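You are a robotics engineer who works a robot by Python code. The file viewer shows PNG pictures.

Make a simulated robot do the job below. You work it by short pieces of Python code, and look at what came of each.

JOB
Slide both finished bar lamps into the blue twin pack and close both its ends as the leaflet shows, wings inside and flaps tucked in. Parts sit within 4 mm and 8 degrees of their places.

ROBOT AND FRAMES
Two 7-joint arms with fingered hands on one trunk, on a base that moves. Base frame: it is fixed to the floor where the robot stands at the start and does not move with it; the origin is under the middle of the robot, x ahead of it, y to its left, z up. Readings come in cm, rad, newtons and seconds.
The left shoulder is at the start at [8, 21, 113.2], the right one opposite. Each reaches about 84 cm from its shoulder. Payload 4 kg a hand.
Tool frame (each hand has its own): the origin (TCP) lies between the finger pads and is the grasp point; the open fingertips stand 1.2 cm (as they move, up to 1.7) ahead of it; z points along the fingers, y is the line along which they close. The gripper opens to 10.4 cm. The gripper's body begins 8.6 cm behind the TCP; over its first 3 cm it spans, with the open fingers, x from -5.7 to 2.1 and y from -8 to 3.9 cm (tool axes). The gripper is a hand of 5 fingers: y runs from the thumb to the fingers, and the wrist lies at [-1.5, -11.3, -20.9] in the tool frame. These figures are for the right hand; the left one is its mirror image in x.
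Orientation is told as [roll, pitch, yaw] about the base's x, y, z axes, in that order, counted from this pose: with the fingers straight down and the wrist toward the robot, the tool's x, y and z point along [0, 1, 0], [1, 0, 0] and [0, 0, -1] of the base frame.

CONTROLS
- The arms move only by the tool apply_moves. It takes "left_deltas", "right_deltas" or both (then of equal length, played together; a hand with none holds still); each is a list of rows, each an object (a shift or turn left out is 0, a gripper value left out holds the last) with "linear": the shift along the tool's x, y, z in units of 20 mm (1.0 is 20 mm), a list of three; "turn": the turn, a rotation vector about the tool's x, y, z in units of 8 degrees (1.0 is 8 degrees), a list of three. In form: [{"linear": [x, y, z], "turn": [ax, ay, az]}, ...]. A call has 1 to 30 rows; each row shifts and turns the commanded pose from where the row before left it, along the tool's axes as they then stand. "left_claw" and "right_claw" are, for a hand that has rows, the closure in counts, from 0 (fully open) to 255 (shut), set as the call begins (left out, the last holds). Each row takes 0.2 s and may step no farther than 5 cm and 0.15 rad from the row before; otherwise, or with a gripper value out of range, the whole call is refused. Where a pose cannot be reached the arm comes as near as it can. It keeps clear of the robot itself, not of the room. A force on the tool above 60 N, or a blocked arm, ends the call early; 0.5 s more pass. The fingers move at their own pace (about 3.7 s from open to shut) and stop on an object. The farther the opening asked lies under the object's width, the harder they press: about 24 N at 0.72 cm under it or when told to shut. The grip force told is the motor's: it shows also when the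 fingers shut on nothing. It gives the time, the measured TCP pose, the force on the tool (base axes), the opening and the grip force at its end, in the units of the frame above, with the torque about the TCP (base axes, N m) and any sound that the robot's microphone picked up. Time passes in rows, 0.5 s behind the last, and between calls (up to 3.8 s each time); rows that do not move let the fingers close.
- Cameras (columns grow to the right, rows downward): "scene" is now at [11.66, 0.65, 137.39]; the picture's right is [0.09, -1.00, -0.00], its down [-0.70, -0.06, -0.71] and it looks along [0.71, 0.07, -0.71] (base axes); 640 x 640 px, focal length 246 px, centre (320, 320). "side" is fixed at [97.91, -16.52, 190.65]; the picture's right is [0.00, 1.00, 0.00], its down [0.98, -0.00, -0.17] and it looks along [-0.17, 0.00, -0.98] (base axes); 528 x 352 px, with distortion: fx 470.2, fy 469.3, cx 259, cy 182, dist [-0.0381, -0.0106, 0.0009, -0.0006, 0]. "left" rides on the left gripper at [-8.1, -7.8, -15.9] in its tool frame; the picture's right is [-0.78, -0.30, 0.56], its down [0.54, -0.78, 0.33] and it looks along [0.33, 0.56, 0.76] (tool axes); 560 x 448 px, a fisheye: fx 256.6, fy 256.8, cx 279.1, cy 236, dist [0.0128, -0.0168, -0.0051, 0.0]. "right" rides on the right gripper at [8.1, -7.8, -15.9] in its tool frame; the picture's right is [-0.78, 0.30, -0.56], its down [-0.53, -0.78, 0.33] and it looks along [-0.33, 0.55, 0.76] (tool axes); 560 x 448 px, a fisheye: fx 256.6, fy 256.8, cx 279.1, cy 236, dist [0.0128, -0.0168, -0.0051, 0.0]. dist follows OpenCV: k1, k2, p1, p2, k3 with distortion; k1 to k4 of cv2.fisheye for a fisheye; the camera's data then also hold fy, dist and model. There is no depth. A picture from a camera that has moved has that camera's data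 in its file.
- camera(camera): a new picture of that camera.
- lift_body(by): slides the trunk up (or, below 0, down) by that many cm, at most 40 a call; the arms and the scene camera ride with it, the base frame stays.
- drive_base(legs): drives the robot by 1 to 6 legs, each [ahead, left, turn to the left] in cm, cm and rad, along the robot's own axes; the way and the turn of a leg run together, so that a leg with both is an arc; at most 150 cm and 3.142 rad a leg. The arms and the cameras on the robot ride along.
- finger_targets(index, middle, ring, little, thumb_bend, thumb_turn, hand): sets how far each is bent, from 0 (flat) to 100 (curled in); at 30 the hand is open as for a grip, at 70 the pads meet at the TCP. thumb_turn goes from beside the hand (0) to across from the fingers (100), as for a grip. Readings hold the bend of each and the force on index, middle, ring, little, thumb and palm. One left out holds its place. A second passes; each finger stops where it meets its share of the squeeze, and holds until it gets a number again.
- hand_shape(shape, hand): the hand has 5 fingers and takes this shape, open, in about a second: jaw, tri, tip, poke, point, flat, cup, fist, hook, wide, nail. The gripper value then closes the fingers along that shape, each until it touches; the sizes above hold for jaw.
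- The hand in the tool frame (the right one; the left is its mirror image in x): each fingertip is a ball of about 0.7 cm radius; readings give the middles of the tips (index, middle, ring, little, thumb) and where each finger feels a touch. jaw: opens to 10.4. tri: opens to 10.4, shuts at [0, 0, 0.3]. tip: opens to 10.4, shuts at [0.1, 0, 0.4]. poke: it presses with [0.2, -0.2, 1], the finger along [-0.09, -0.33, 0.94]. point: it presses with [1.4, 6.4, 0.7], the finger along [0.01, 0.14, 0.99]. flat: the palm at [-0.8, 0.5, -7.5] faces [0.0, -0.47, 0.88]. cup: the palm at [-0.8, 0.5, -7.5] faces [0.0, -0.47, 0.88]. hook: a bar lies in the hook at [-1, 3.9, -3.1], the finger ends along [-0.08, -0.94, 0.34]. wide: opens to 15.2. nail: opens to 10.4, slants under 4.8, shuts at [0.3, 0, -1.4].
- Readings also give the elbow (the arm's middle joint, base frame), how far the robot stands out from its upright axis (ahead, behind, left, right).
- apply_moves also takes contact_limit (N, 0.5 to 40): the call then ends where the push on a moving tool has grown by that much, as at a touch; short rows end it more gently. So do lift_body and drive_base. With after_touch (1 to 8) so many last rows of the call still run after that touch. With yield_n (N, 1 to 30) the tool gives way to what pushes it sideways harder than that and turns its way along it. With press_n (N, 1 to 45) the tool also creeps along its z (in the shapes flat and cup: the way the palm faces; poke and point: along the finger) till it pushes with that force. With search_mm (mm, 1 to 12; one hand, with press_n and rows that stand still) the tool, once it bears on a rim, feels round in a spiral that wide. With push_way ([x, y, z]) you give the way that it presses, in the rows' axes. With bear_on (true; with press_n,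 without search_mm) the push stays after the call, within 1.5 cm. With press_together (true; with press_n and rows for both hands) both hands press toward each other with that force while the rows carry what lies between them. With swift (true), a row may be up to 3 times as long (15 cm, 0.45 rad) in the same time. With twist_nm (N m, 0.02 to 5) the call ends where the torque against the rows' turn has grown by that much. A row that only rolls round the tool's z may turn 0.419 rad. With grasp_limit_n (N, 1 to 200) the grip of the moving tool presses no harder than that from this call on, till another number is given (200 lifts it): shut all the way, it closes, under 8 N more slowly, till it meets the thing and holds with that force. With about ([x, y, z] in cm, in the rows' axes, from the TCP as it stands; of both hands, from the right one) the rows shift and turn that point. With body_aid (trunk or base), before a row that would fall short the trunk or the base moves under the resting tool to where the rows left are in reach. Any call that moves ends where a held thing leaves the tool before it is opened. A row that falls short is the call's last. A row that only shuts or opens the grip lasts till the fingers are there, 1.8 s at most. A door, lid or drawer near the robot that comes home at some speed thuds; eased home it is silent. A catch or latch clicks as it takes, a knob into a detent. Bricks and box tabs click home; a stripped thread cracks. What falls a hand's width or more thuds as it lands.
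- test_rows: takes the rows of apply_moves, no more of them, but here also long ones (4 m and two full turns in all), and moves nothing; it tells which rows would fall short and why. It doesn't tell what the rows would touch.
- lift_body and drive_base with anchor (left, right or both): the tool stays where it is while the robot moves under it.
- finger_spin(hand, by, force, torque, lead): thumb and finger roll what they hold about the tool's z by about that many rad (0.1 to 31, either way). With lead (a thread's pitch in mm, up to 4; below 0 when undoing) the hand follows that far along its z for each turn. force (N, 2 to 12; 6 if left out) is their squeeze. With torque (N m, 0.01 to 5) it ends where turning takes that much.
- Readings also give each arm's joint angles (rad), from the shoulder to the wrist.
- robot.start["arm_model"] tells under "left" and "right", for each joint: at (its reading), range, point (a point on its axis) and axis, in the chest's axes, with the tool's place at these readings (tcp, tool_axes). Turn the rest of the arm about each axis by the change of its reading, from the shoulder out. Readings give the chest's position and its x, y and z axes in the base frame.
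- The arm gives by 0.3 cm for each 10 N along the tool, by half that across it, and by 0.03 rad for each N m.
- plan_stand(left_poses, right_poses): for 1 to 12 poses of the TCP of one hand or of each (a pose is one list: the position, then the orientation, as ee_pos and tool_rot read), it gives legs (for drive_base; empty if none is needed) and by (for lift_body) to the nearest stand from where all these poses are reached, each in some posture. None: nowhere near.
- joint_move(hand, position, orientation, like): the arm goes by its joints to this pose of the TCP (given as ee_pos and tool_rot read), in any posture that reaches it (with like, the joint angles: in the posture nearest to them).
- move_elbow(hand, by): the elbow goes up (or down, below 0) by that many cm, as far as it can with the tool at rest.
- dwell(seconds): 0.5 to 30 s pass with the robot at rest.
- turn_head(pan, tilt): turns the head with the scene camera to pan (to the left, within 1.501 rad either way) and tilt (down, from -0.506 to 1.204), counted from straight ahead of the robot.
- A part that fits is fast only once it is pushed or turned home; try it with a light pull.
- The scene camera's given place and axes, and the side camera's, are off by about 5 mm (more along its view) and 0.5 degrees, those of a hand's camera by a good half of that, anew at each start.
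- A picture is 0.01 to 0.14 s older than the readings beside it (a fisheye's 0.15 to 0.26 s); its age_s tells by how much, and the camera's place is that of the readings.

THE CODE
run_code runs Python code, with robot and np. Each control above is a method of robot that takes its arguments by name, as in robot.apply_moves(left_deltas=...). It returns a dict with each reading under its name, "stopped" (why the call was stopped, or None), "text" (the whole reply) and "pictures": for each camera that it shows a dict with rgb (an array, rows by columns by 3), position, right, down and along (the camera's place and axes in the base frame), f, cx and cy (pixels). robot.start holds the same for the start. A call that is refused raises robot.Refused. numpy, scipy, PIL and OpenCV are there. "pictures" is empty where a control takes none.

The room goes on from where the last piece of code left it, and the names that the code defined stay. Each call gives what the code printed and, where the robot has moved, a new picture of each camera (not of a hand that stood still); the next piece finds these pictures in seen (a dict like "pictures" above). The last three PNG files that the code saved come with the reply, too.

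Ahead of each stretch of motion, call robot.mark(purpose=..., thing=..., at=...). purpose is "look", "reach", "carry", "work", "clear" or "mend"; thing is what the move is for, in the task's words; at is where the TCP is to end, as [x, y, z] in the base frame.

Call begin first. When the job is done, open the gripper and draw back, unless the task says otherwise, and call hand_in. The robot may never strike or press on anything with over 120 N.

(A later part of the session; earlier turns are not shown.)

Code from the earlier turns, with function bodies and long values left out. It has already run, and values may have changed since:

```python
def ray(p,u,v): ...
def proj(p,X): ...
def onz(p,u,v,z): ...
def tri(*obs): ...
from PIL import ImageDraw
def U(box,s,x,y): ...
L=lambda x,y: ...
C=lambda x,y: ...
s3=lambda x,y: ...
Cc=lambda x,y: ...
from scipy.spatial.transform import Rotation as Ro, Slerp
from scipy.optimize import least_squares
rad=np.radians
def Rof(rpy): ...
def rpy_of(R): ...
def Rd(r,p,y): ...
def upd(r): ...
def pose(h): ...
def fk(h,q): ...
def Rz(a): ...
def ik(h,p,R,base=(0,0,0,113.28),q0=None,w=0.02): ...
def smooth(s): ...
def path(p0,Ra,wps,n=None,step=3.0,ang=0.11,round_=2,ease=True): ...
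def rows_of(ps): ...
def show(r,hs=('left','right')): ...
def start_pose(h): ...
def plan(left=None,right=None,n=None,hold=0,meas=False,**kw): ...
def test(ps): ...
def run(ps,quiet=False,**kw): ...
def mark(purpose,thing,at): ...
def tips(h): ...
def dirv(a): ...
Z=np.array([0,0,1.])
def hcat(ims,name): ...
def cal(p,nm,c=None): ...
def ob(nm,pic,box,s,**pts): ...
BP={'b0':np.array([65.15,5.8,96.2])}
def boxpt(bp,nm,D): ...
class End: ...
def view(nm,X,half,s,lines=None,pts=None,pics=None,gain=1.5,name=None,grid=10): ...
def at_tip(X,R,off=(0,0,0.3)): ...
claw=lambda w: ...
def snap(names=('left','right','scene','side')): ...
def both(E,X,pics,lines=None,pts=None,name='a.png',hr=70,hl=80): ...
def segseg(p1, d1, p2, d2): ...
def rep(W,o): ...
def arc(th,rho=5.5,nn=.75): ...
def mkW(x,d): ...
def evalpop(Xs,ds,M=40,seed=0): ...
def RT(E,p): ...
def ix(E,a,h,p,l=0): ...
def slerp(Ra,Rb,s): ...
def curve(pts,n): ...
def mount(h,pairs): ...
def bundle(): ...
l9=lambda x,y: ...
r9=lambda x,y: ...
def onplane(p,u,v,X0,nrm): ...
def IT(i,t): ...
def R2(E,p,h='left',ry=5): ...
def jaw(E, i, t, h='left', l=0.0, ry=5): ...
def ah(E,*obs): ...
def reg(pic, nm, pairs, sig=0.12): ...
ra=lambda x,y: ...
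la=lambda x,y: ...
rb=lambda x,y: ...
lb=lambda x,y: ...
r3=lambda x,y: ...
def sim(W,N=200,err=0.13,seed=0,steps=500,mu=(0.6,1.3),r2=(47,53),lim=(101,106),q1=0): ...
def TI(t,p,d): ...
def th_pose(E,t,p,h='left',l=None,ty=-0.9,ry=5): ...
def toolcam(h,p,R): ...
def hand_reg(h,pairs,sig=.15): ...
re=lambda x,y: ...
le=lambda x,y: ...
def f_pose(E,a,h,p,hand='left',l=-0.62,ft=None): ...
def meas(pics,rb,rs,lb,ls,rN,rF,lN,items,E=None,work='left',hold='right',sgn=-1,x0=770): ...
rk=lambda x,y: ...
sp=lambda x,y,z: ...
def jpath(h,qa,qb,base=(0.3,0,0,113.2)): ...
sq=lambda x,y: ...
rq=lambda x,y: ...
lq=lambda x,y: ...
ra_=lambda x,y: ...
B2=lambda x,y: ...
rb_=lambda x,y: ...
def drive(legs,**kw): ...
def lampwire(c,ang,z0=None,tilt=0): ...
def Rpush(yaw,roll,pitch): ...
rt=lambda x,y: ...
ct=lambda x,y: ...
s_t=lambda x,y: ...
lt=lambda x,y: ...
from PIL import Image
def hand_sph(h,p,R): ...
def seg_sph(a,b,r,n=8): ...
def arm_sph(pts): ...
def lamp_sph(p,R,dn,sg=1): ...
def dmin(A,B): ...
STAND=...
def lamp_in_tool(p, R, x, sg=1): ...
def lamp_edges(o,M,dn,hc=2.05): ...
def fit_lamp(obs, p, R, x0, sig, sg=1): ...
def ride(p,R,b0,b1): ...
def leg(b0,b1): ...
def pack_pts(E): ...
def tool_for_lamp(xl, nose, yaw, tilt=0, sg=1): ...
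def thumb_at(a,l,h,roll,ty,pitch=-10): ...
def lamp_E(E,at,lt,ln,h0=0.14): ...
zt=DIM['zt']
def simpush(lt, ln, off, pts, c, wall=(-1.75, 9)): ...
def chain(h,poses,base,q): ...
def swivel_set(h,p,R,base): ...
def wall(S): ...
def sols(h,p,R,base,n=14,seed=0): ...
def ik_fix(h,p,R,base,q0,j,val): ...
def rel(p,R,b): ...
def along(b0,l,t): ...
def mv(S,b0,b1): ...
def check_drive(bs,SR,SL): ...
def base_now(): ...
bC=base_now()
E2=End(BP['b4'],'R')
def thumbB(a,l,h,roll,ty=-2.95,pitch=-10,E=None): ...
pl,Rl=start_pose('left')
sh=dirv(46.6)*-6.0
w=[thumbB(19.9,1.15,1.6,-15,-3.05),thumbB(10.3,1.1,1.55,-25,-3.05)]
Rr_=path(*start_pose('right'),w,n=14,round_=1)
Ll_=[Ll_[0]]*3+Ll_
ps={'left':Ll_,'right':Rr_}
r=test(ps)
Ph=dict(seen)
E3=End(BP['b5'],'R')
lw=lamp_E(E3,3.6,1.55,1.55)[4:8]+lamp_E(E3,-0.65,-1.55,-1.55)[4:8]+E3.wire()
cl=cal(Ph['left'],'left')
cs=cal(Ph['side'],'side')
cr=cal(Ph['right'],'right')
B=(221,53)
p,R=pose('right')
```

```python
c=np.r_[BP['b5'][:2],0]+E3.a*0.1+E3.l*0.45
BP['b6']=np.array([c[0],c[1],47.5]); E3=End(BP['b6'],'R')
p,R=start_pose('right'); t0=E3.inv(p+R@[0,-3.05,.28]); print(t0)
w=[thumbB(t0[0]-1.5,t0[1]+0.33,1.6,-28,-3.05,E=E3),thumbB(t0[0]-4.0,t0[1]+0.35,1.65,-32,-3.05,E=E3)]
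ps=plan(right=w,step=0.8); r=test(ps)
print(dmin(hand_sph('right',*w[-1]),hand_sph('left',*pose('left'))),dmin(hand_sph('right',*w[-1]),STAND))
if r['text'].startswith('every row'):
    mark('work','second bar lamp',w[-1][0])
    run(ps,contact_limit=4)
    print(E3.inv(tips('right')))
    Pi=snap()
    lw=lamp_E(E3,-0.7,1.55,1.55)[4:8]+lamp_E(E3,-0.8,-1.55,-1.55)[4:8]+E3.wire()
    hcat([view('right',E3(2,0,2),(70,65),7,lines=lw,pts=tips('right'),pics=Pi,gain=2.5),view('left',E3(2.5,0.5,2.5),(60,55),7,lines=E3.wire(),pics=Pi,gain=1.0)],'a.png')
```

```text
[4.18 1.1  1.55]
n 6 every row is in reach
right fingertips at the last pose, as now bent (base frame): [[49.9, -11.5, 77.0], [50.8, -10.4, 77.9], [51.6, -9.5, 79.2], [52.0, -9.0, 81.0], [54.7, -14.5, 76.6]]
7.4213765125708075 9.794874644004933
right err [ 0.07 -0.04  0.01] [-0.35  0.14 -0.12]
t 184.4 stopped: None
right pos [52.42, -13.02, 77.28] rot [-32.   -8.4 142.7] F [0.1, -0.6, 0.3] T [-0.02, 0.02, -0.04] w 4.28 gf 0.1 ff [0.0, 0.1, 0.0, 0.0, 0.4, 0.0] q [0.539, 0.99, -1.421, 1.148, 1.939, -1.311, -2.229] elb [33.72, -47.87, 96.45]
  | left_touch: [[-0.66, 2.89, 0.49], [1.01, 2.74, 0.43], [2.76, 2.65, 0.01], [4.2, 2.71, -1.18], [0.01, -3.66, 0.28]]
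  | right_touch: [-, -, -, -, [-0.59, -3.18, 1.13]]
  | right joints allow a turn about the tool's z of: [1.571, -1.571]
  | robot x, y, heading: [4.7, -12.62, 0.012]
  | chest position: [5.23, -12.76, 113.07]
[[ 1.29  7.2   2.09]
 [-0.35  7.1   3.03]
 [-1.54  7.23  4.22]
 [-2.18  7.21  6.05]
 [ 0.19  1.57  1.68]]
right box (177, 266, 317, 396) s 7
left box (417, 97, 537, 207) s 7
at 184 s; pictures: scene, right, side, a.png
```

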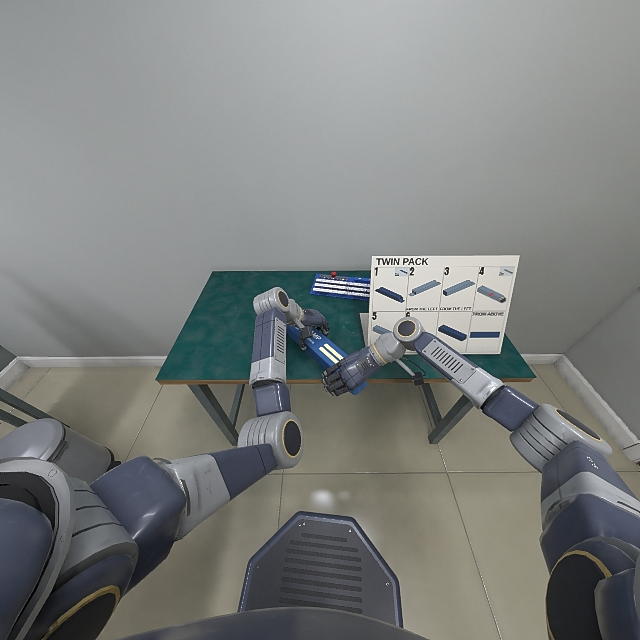

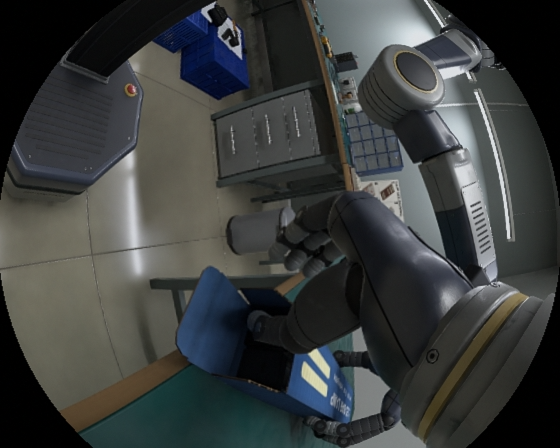

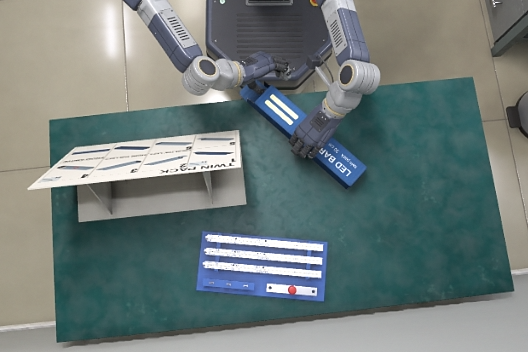

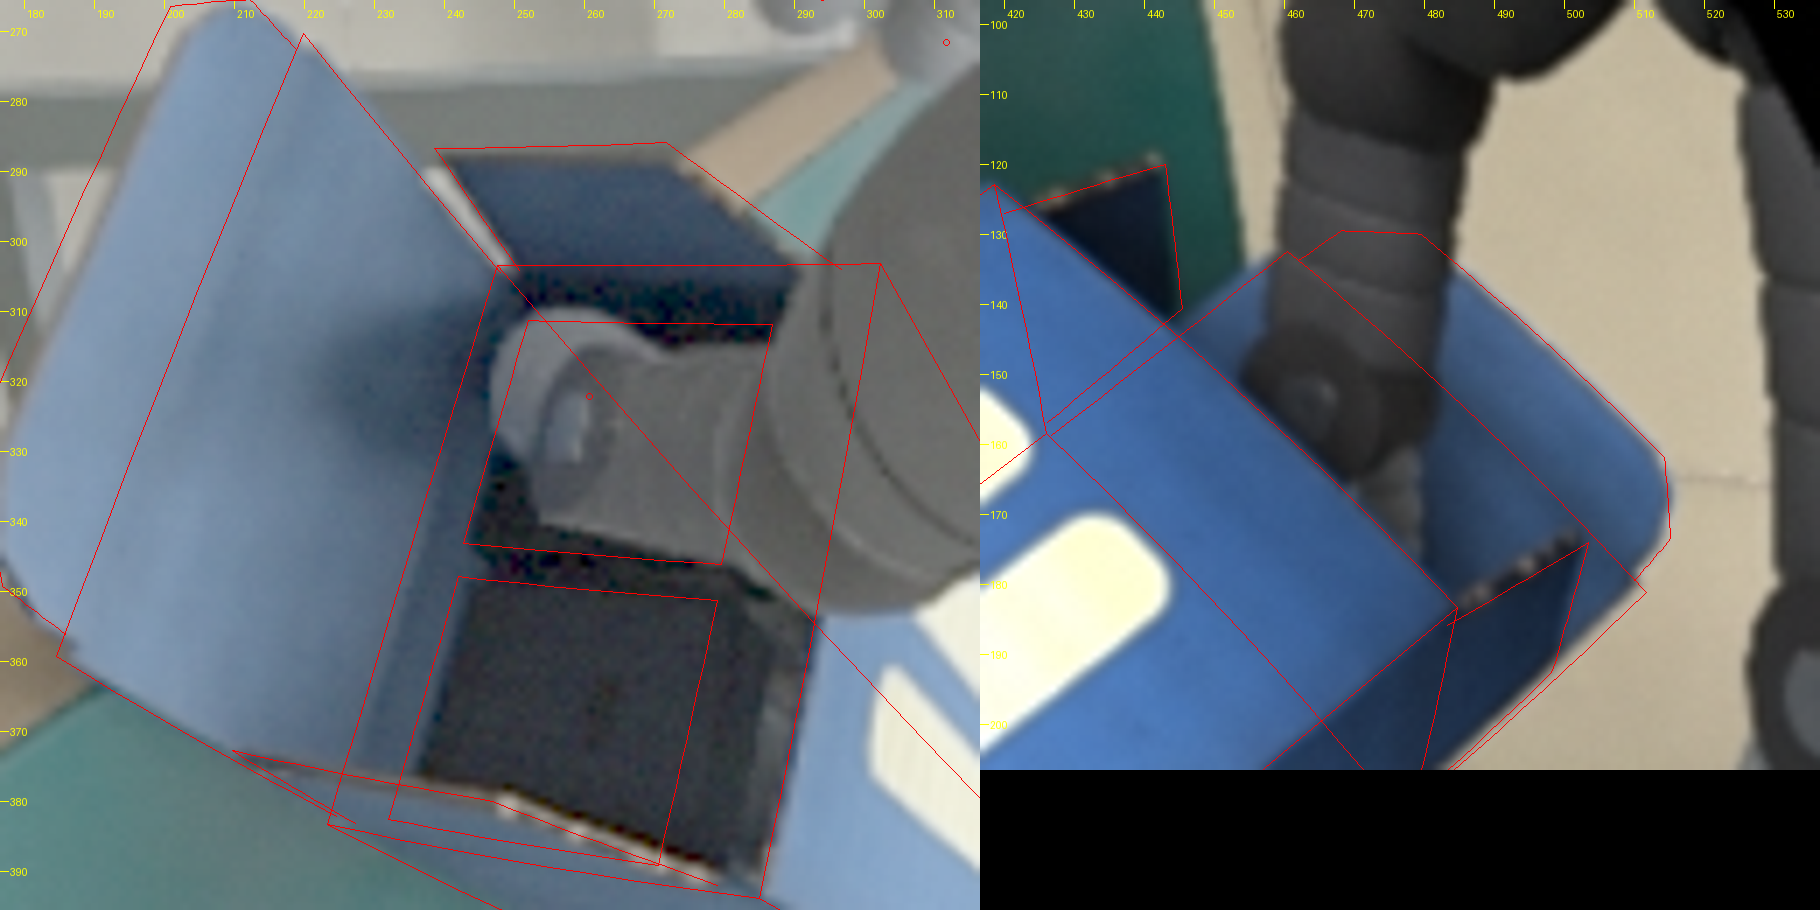

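```python
def avg(nm,n=6):
    L=[robot.camera(camera=nm)['pictures'][nm] for _ in range(n)]
    q=dict(L[0]); q['rgb']=np.mean([k['rgb'].astype(float) for k in L],0); print('frame diff',np.abs(L[0]['rgb'].astype(float)-L[1]['rgb']).mean()); return q
Pj={'right':avg('right')}
view('right',E3(1.5,0,2),(68,72),10,pics=Pj,gain=2.8,name='a.png')
```

```text
frame diff 4.4609375
right box (183, 262, 319, 406) s 10
at 184 s; pictures: a.png
```

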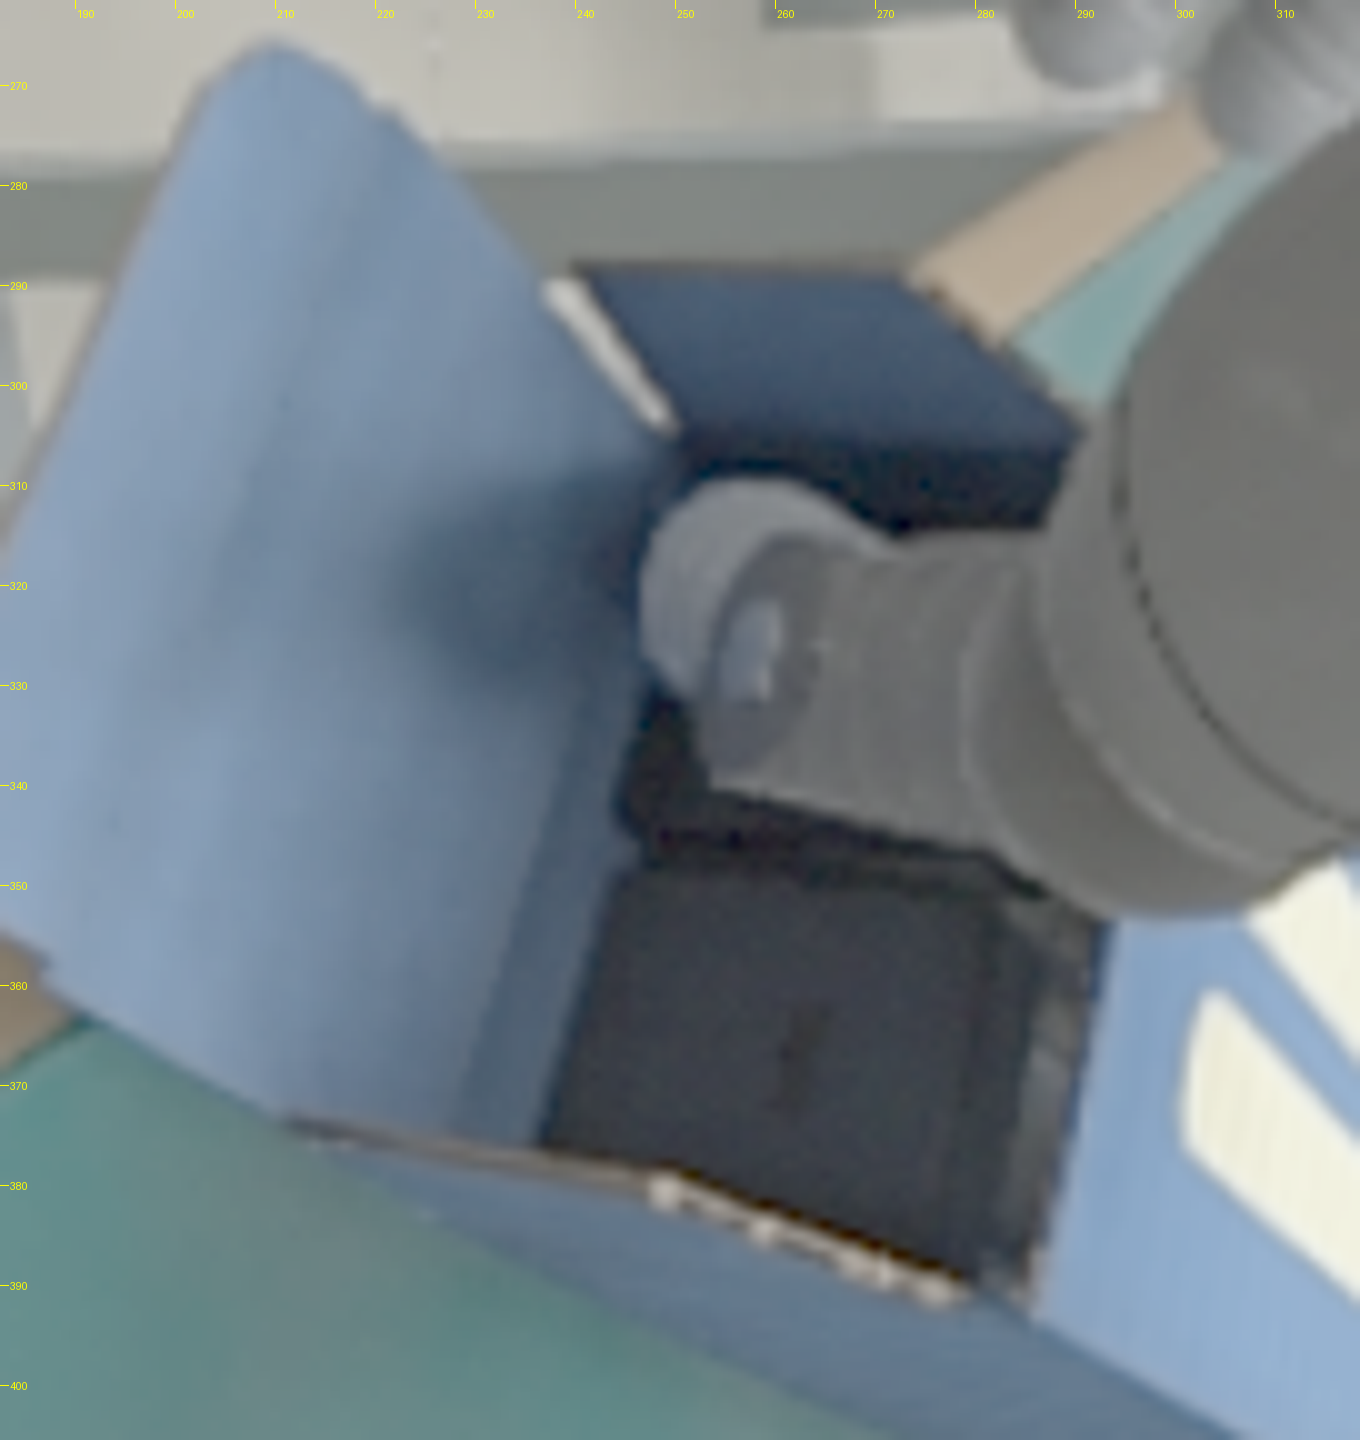

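```python
cr=cal(Pj['right'],'right'); B=(183,262)
for nm,xy,h in (('hinge',(452,1110),.12),('hinge',(520,870),.12),('hinge',(570,715),.12),('A bot',(537,1135),.12),('A BL',(617,875),.12),('B BR',(612,805),.12),('B bot',(645,700),.12),('top',(1118,930),4.44),('TR',(1040,1322),4.44),('flapL',(390,105),.12),('flapR',(43,985),.06),('A top',(978,950),3.07),('A top',(945,1200),3.07),('A capin',(1043,970),3.07),('A capin',(1005,1180),3.07),('wingL b',(570,262),.48),('wingL t',(912,272),3.04),('wingR b',(280,1122),.48),('wingR t',(660,1185),3.04),('wingL hinge',(850,440),2)):
    print(nm,E3.inv(onz(cr,*U(B,10,*xy),zt+h)).round(2))
```

```text
hinge [ 0.04 -2.42  0.12]
hinge [ 0.09 -0.6   0.12]
hinge [0.05 0.66 0.12]
A bot [-1.08 -2.25  0.12]
A BL [-1.16 -0.12  0.12]
B BR [-0.82  0.32  0.12]
B bot [-0.86  1.22  0.12]
top [-0.25 -0.53  4.44]
TR [-0.24 -3.18  4.44]
flapL [4.19 3.11 0.12]
flapR [ 4.15 -3.11  0.06]
A top [-1.24 -0.41  3.07]
A top [-1.6  -2.18  3.07]
A capin [-2.47 -0.13  3.07]
A capin [-2.57 -1.77  3.07]
wingL b [2.25 3.18 0.48]
wingL t [2.02 3.19 3.04]
wingR b [ 2.27 -3.2   0.48]
wingR t [ 2.2  -3.12  3.04]
wingL hinge [0.42 2.82 2.  ]
at 184 s; pictures: none, as the robot has not moved
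```

```python
PL0=start_pose('left'); PR0=start_pose('right'); t0=E3.inv(PR0[0]+PR0[1]@[0,-3.05,.28]); print(t0)
piv=E3(3.0,0,0)
def tiltT(th):
    D=Ro.from_rotvec(-E3.l*rad(th)).as_matrix(); return lambda p,R:(piv+D@(p-piv),D@R)
print(E3.inv(tiltT(13)(*PL0)[0]))
def tilt_rows(ths,rel_,yaws):
    L=[tiltT(t)(PL0[0],Rz(rad(y))@PL0[1]) for t,y in zip(ths,yaws)]
    Rr=[tiltT(t)(*thumbB(*k,-32,-3.05,E=E3)) for t,k in zip(ths,rel_)]
    return {'left':L,'right':Rr}
ths=[0,0.3,1.2,3,5.3,8,10.3,12,13]
rel_=[t0,(0.45,1.35,1.7),(0.55,0.9,1.8),(0.5,0.5,1.8),(0.35,0.3,1.8),(0.25,0.3,1.8),(0.2,0.3,1.8),(0.2,0.3,1.8),(0.2,0.3,1.8)]
yaws=[0,-.2,-.7,-1,-1,-1,-1,-1,-1]
ps=tilt_rows(ths,rel_,yaws)
full=tilt_rows(ths+[17,21,25,29,32],rel_+[rel_[-1]]*5,yaws+[-1]*5); test(full)
for h in ('left','right'):
    o=chain(h,full[h],(*bC,113.1),None); print(h,o[8][0].round(2),o[-1][0].round(2),o[-1][2][3].round(0))
oL=chain('left',full['left'],(*bC,113.1),None)
print(min(dmin(hand_sph('right',*a),arm_sph(k[2])) for a,k in zip(full['right'],oL)))
```

```text
[0.18 1.45 1.65]
[-14.04  -0.44   6.6 ]
n 13 every row is in reach
left fingertips at the last pose, as now bent (base frame): [[65.9, -10.3, 86.1], [66.9, -9.3, 87.0], [67.7, -8.5, 88.2], [68.2, -8.0, 90.0], [60.9, -4.6, 86.7]]
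right fingertips at the last pose, as now bent (base frame): [[49.7, -13.4, 77.8], [50.2, -12.8, 79.3], [50.4, -12.5, 81.0], [50.1, -12.8, 82.9], [54.6, -16.4, 78.0]]
left [-0.56  0.75  0.6   1.3  -0.07 -1.36 -0.92] [-0.72  0.66  0.45  1.53 -0.33 -1.32 -0.82] [25. -3. 88.]
right [ 0.67  0.88 -1.39  1.2   1.95 -1.29 -2.47] [ 0.84  0.7  -1.36  1.23  1.98 -1.31 -2.85] [ 25. -49.  90.]
10.561744164095384
at 184 s; pictures: scene, side
```

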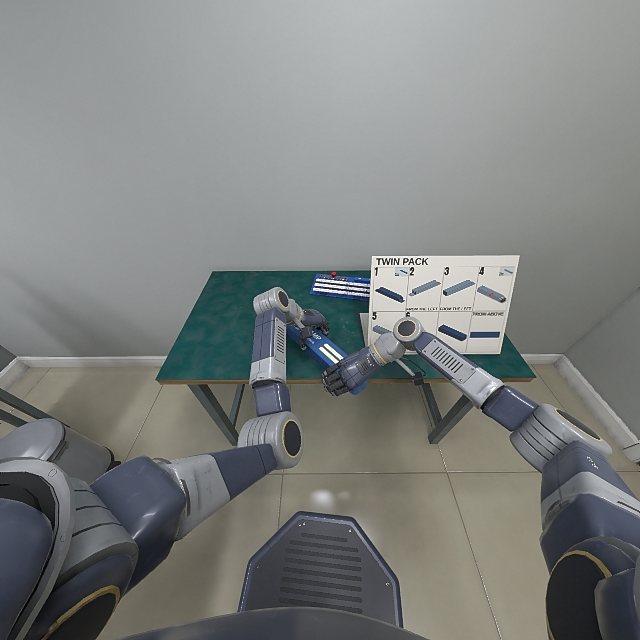

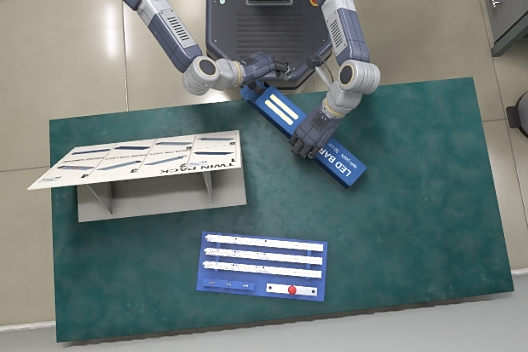

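```python
ths=[0,0.3,1.1,2.7,4.8,7,9,10.4,11]
ps=tilt_rows(ths,rel_,yaws)
mark('mend','first bar lamp, dragged too deep',ps['left'][-1][0])
run(ps)
def tview(th,pics,name='a.png',yaw=0):
    T=tiltT(th); f=lambda L:[(T(a,np.eye(3))[0],T(b,np.eye(3))[0]) for a,b in L]
    lw=f(E3.wire()); X=T(E3(1.5,0,2),np.eye(3))[0]
    hcat([view('right',X,(68,72),7,lines=None,pics=pics,gain=2.8),view('left',X,(60,55),7,lines=lw,pics=pics,gain=1.0)],name)
Pk={'right':avg('right'),'left':snap(('left',))['left']}; tview(11,Pk)
```

```text
left err [-0.03  0.1   0.21] [-0.08  0.22 -0.17]
right err [ 0.08 -0.01 -0.12] [ 0.08  0.13 -0.03]
t 187.0 stopped: None
left pos [65.94, -5.19, 81.15] rot [ 10.8   0.7 -46. ] F [-0.1, 0.0, -2.7] T [-0.07, 0.01, -0.01] w 5.79 gf 9.3 ff [5.3, 1.9, 1.9, 1.0, 9.8, 0.0] q [-0.538, 0.761, 0.604, 1.29, -0.044, -1.382, -0.93] elb [28.84, -2.22, 90.35]
right pos [52.92, -14.17, 77.71] rot [-43.4  -7.4 144.3] F [-0.4, -0.1, -0.5] T [0.0, -0.01, -0.01] w 4.24 gf 0.0 ff [0.0, 0.0, 0.0, 0.0, 0.0, 0.0] q [0.658, 0.911, -1.407, 1.201, 1.955, -1.285, -2.429] elb [30.77, -49.4, 94.45]
  | left_touch: [[-0.6, 2.93, 0.41], [1.04, 2.92, 0.41], [2.7, 2.72, -0.05], [4.21, 2.54, -1.27], [-0.04, -3.62, 0.33]]
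  | left joints allow a turn about the tool's z of: [1.396, -2.443]
  | right joints allow a turn about the tool's z of: [1.745, -3.491]
  | robot x, y, heading: [4.7, -12.62, 0.012]
  | chest position: [5.2, -12.79, 113.07]
frame diff 6.071695631377551
right box (184, 247, 320, 391) s 7
left box (401, 98, 521, 208) s 7
at 187 s; pictures: scene, right, left, side, a.png
```

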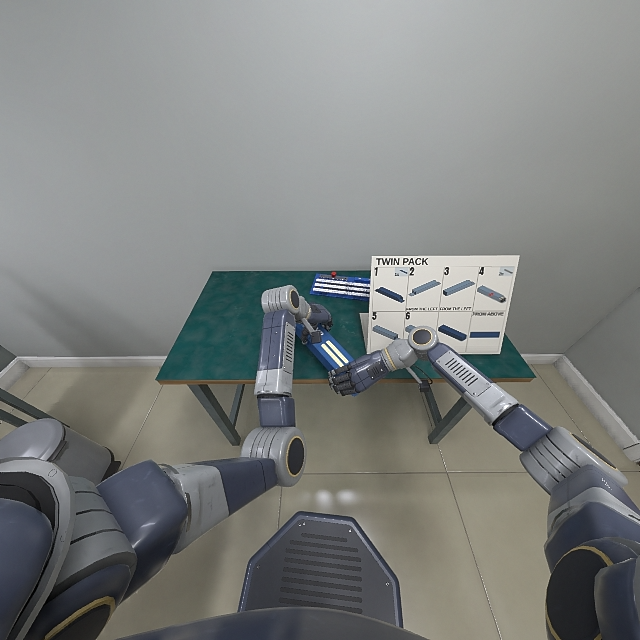

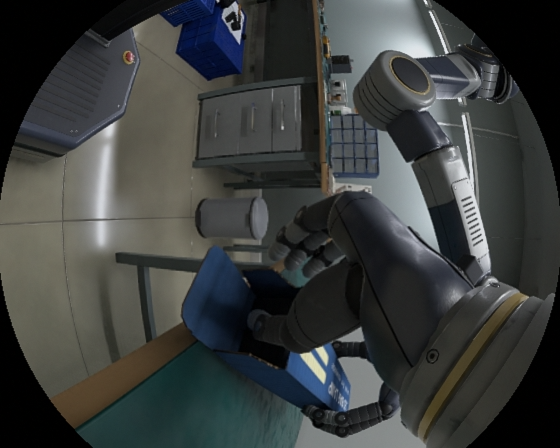

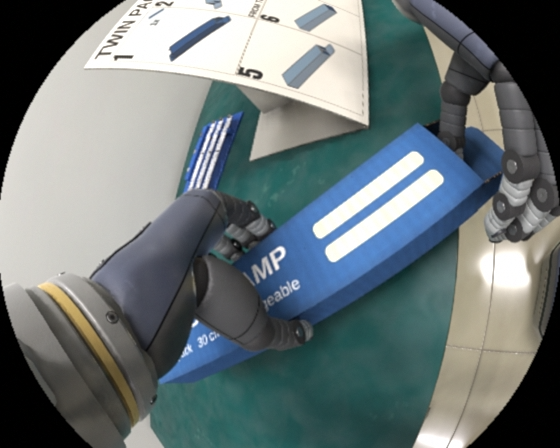

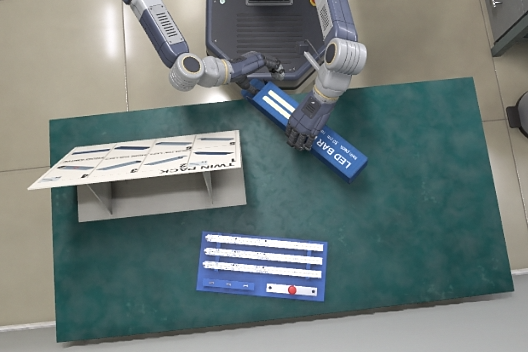

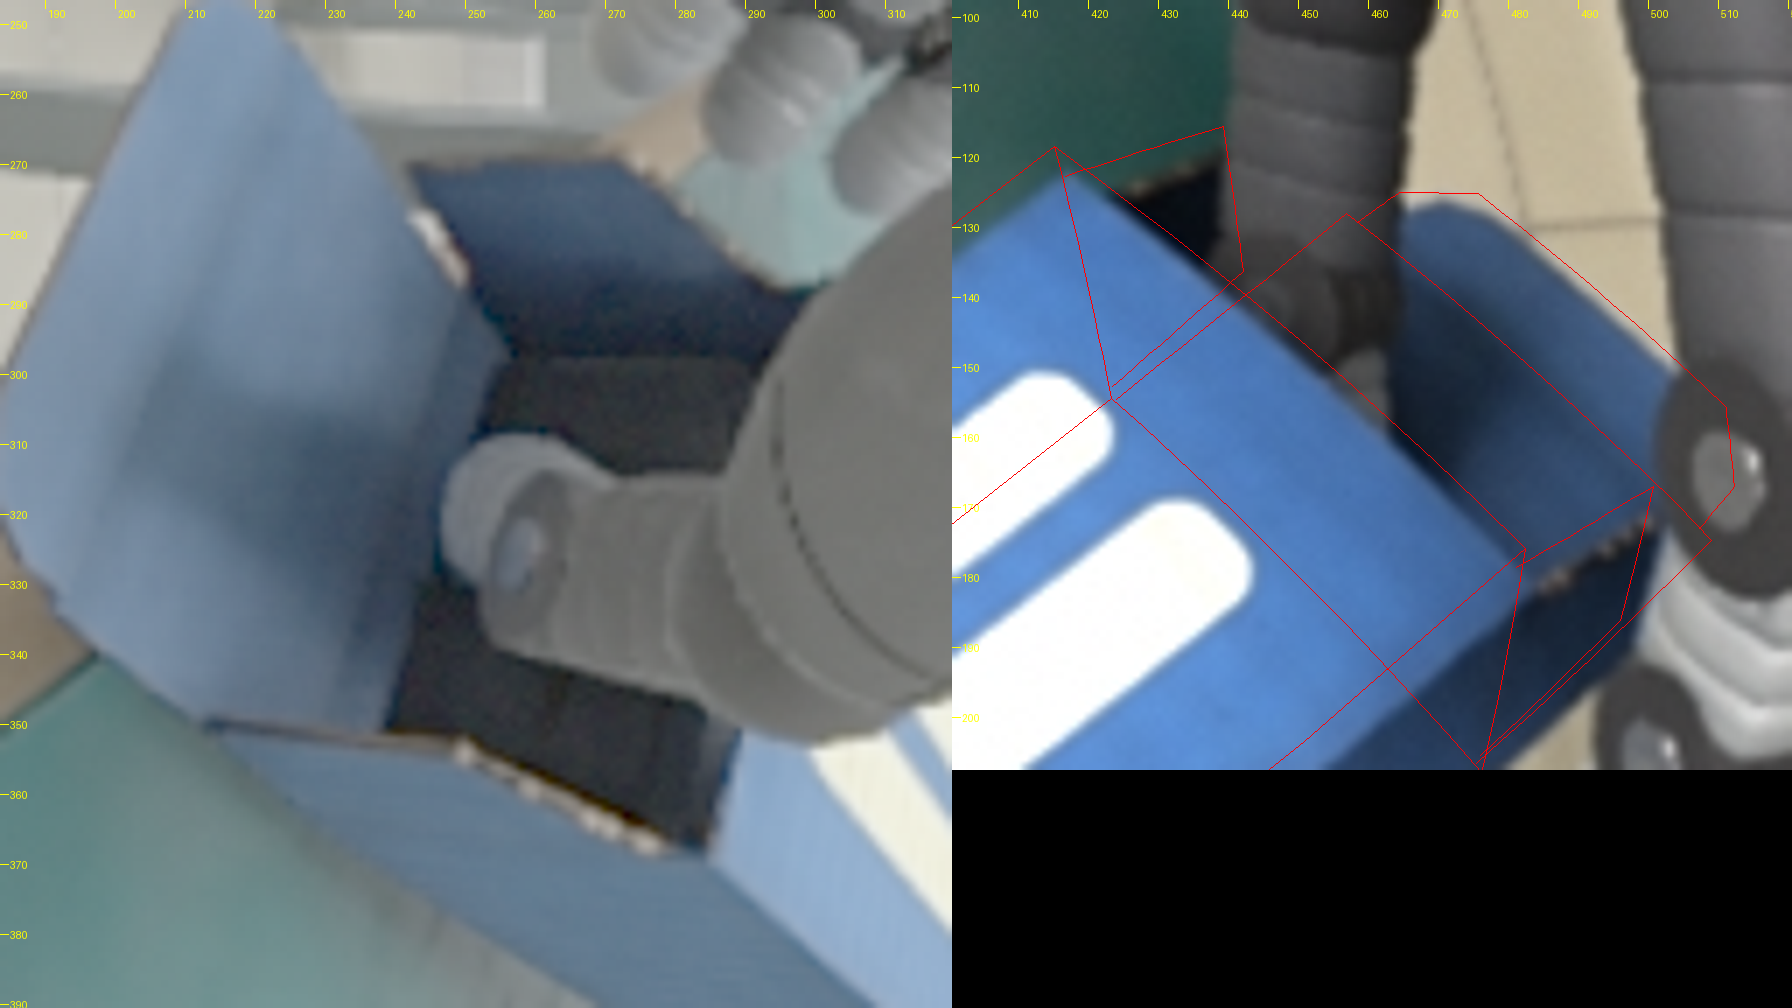

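```python
FEAT={'wRb':(2.42,-3.17,.48),'wRt':(2.38,-3.14,3.04),'TR':(0,-3.22,4.44),'wLb':(2.42,3.15,.48),'wLt':(2.3,3.12,3.04),'fR':(4.34,-3.13,.06),'fL':(4.34,3.1,.12)}
def reg_pack(pic,th,yaw,picks,B,s):
    # camera in the pack's own (untilted E3) frame
    D=Ro.from_rotvec(-E3.l*rad(th)).as_matrix()@Rz(rad(yaw)); c=cal(pic,'right'); q=dict(c)
    for k in ('right','down','along'): q[k]=D.T@c[k]
    p0=piv+D.T@(c['position']-piv)
    def f(x):
        q['position']=p0+x; return np.concatenate([proj(q,E3(*FEAT[k]))[0]-U(B,s,*xy) for k,xy in picks.items()])
    so=least_squares(f,np.zeros(3)); q['position']=p0+so.x
    p,R=pose('right'); t=piv+D.T@(p+R@[0,-3.05,.28]-piv)+so.x
    print('shift',(E3.inv(E3.o+so.x)).round(2),'res',np.abs(so.fun).max().round(1),'thumb',E3.inv(t).round(2))
    return q
q=reg_pack(Pk['right'],11,-1,{'wRb':(200,725),'wRt':(462,748),'TR':(710,862),'wLb':(402,163),'wLt':(622,163),'fR':(52,605)},(184,247),7)
for nm,xy in (('A',(385,722)),('A',(415,600)),('B BL',(510,358)),('B',(482,430))): print(nm,E3.inv(onz(q,*U((184,247),7,*xy),zt+.12)).round(2))
```

```text
shift [ 0.15 -0.51  0.18] res 1.3 thumb [ 0.34 -0.23  1.84]
A [-0.94 -1.8   0.12]
A [-0.81 -0.37  0.12]
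B BL [-1.24  3.12  0.12]
B [-1.11  2.02  0.12]
at 187 s; pictures: none, as the robot has not moved
```

```python
from scipy.ndimage import map_coordinates
def rectify(q,h,ar=(-2,3),lr=(3.6,-3.6),s=110,gain=2.8):
    a=np.arange(ar[0],ar[1],1/s); l=np.arange(lr[0],lr[1],-1/s); A_,L_=np.meshgrid(a,l,indexing='ij')
    uv=proj(q,E3.o+A_.ravel()[:,None]*E3.a+L_.ravel()[:,None]*E3.l+h*Z)
    im=np.stack([map_coordinates(q['rgb'][...,k].astype(float),[uv[:,1],uv[:,0]],order=3) for k in range(3)],1).reshape(len(a),len(l),3)
    im=Image.fromarray(np.clip(330*(np.clip(im,0,255)/255)**(1/gain),0,255).astype(np.uint8)); d=ImageDraw.Draw(im)
    for v in np.arange(ar[0],ar[1],.5):
        y=(v-ar[0])*s
        for x in range(0,im.width,55): d.line([x,y,x+8,y],fill='red')
        d.text((12,y-10),'%.1f'%v,fill='yellow')
    for v in range(-3,4): x=(lr[0]-v)*s; d.line([x,0,x,12],fill='yellow'); d.text((x+2,12),str(v),fill='yellow')
    return im
cj=dict(Pj['right']); 
def reg0(pic,picks,B,s):
    c=cal(pic,'right'); q=dict(c)
    def f(x):
        q['position']=c['position']+x; return np.concatenate([proj(q,E3(*FEAT[k]))[0]-U(B,s,*xy) for k,xy in picks.items()])
    so=least_squares(f,np.zeros(3)); f(so.x); print(E3.inv(E3.o+so.x),np.abs(so.fun).max()); return q
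qj=reg0(cj,{'wRb':(280,1122),'wRt':(660,1185),'TR':(1040,1322),'wLb':(570,262),'wLt':(912,272),'fR':(43,985),'fL':(390,105)},(183,262),10)
hcat([rectify(qj,.12,(-2,5)),rectify(q,.12,(-2,5))],'a.png')
```

```text
[ 0.14 -0.   -0.03] 0.5547770720565381
at 187 s; pictures: a.png
```

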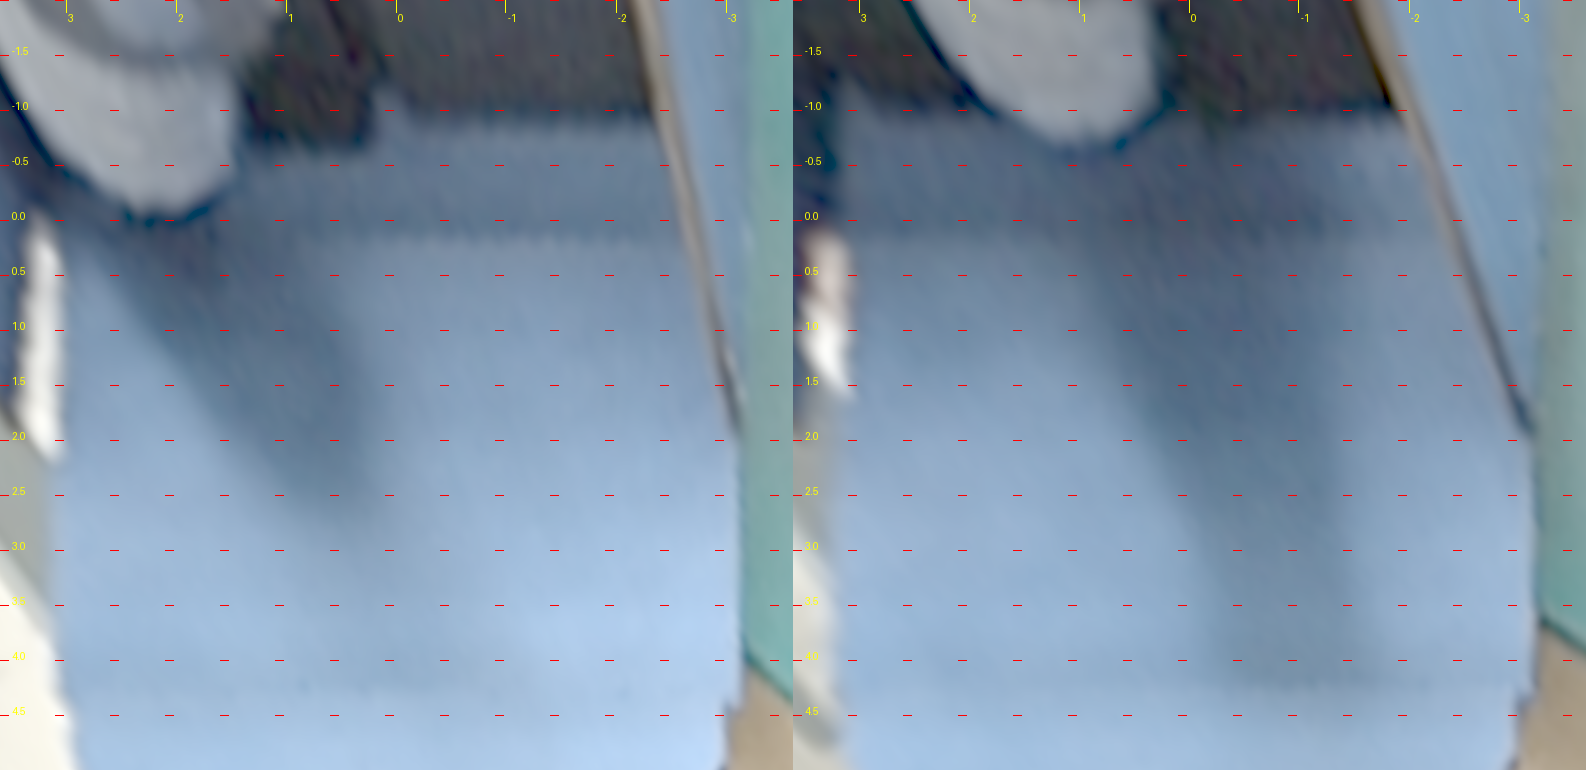

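```python
k2=(0.08,0.72,1.7)
ths=[11,11.5,13,15.3,18,20.7,23,24.4,25]
rel2=[rel_[-1],(0.2,0.6,1.75)]+[k2]*7
ps=tilt_rows(ths,rel2,[-1]*9)
mark('mend','both bar lamps, to the pack middle',ps['left'][-1][0])
run(ps)
Pl={'right':avg('right'),'left':snap(('left',))['left']}; tview(25,Pl)
```

```text
left err [0.1  0.08 0.1 ] [-0.11  0.11 -0.14]
right err [-0.08 -0.02 -0.03] [ 0.06 -0.23  0.  ]
t 189.1 stopped: None
left pos [64.74, -6.66, 85.04] rot [ 24.8   1.4 -45.7] F [1.6, 0.6, -3.2] T [-0.03, -0.02, 0.0] w 5.8 gf 9.6 ff [5.6, 2.0, 1.9, 1.0, 10.0, 0.0] q [-0.667, 0.695, 0.515, 1.477, -0.22, -1.346, -0.866] elb [26.17, -3.05, 89.32]
right pos [52.04, -14.34, 78.12] rot [-57.6  -5.3 145.9] F [-1.1, -0.7, 0.5] T [0.02, 0.01, -0.05] w 4.22 gf 0.2 ff [0.0, 0.0, 0.1, 0.0, 1.0, 0.0] q [0.791, 0.763, -1.382, 1.262, 1.95, -1.274, -2.693] elb [26.11, -49.37, 91.04]
  | left_touch: [[-0.62, 2.97, 0.43], [1.13, 2.76, 0.38], [2.76, 2.6, 0.03], [4.34, 2.65, -1.31], [0.05, -3.56, 0.31]]
  | right_touch: [-, -, -, -, [-0.47, -3.42, 0.66]]
  | left joints allow a turn about the tool's z of: [1.92, -2.618]
  | right joints allow a turn about the tool's z of: [2.269, -3.665]
  | robot x, y, heading: [4.7, -12.62, 0.012]
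  | chest position: [5.16, -12.81, 113.12]
frame diff 7.256624681122449
right box (183, 252, 319, 396) s 7
left box (402, 98, 522, 208) s 7
at 189 s; pictures: scene, right, left, side, a.png
```

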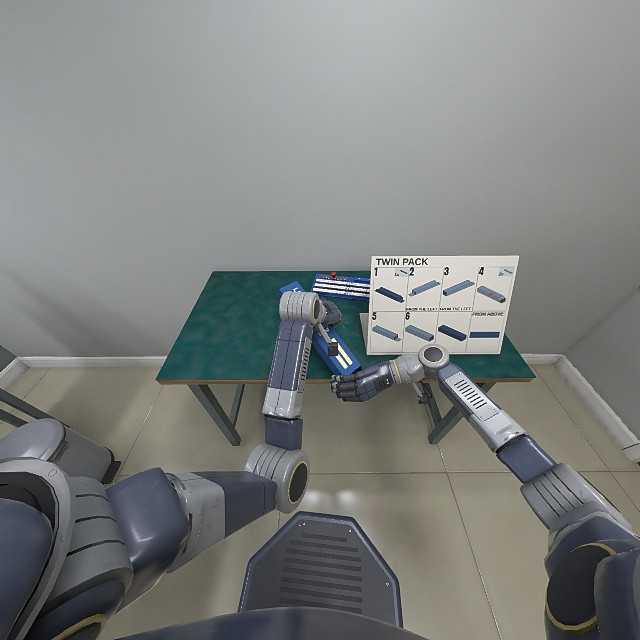

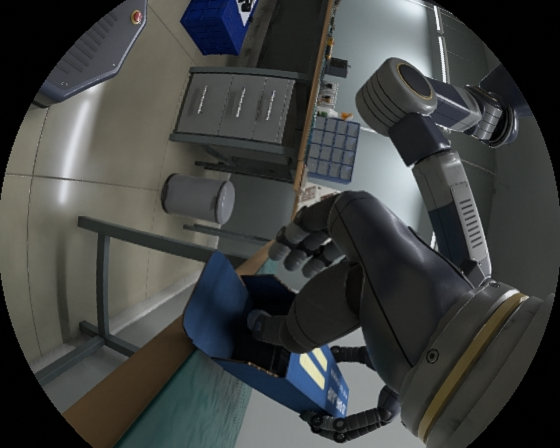

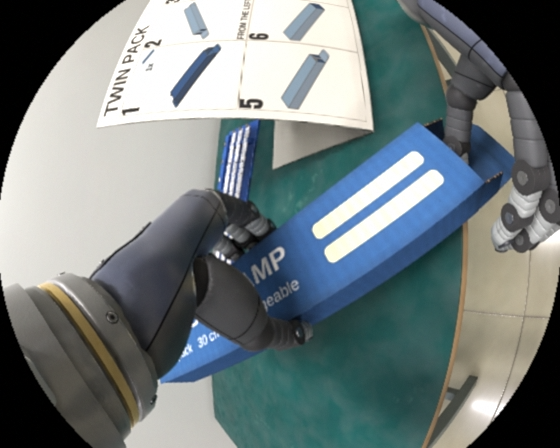

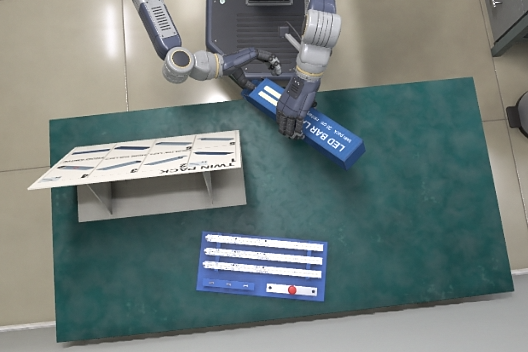

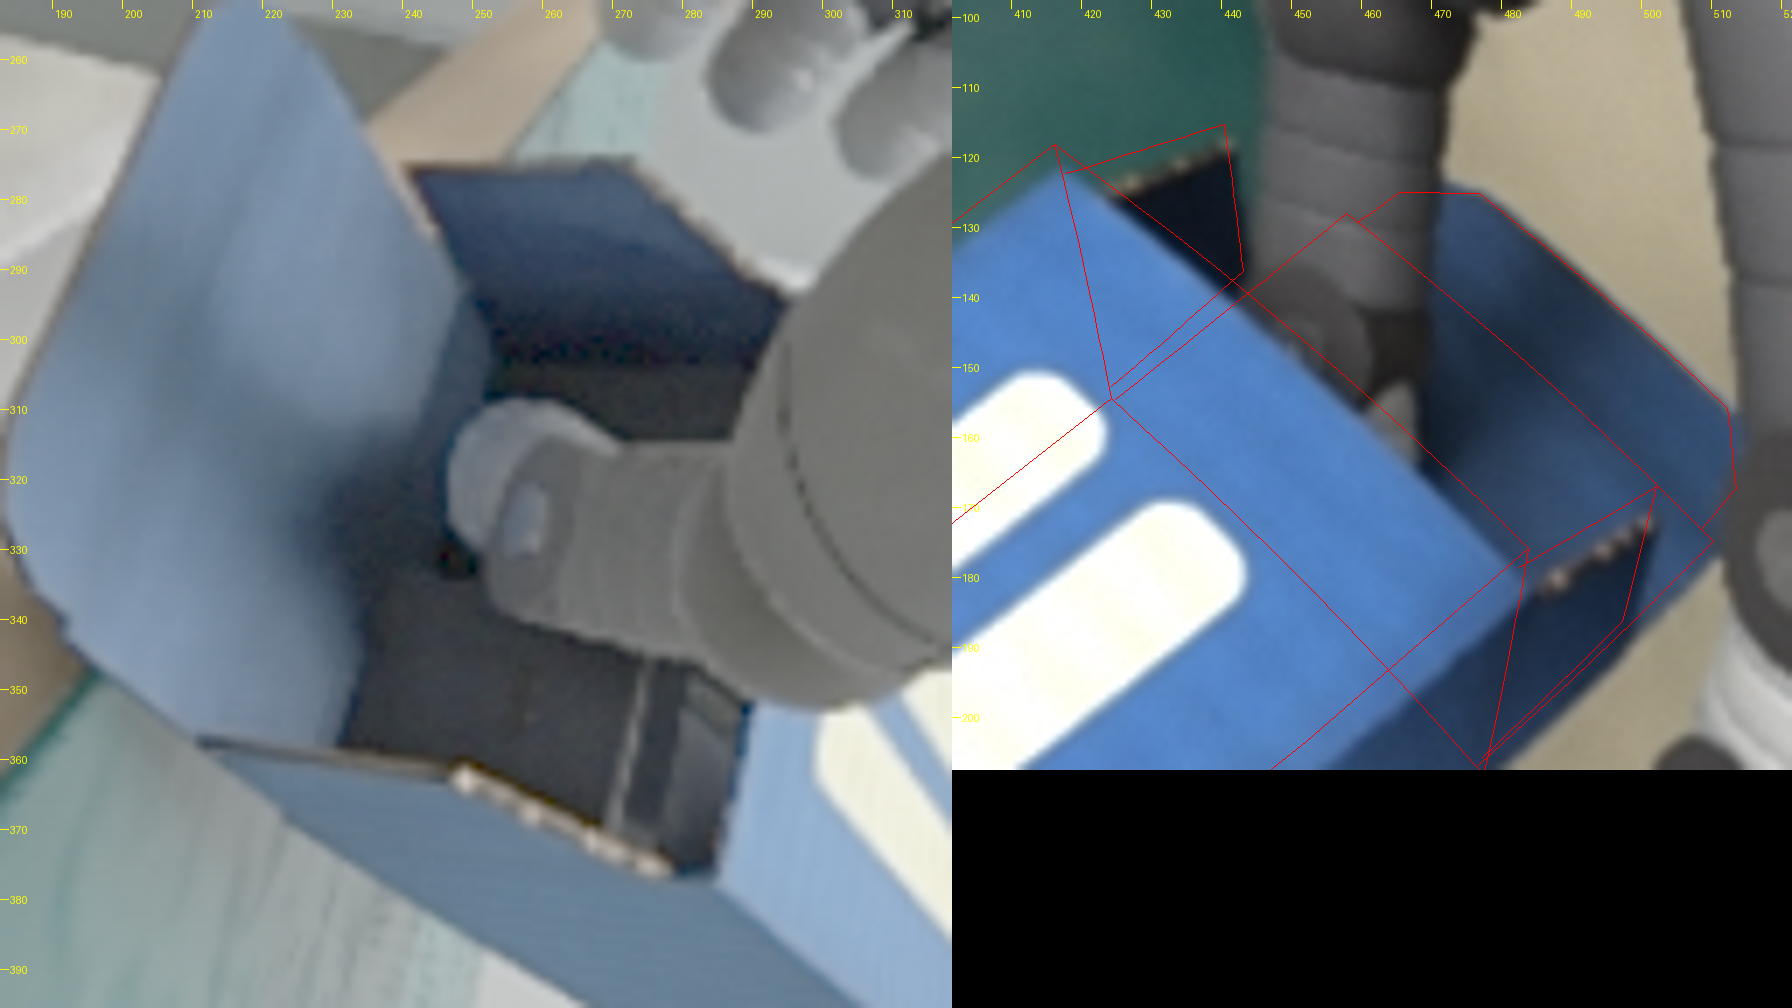

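```python
q=reg_pack(Pl['right'],25,-1,{'wRb':(192,742),'wRt':(460,775),'TR':(718,878),'wLb':(402,167),'wLt':(628,163),'fR':(58,632)},(183,252),7)
hcat([rectify(q,.12,(-2,5)),rectify(q,3.15,(-3,4))],'a.png')
D=Ro.from_rotvec(-E3.l*rad(25)).as_matrix()@Rz(rad(-1)); p,R=pose('right'); print((D.T@R@(np.array([-0.47,-3.42,0.66])-[0,-3.05,.28]))@np.array([E3.a,E3.l,Z]).T)
```

```text
shift [ 0.17 -0.39  0.07] res 2.3 thumb [0.34 0.42 1.77]
[-0.64 -0.29 -0.12]
at 189 s; pictures: a.png
```

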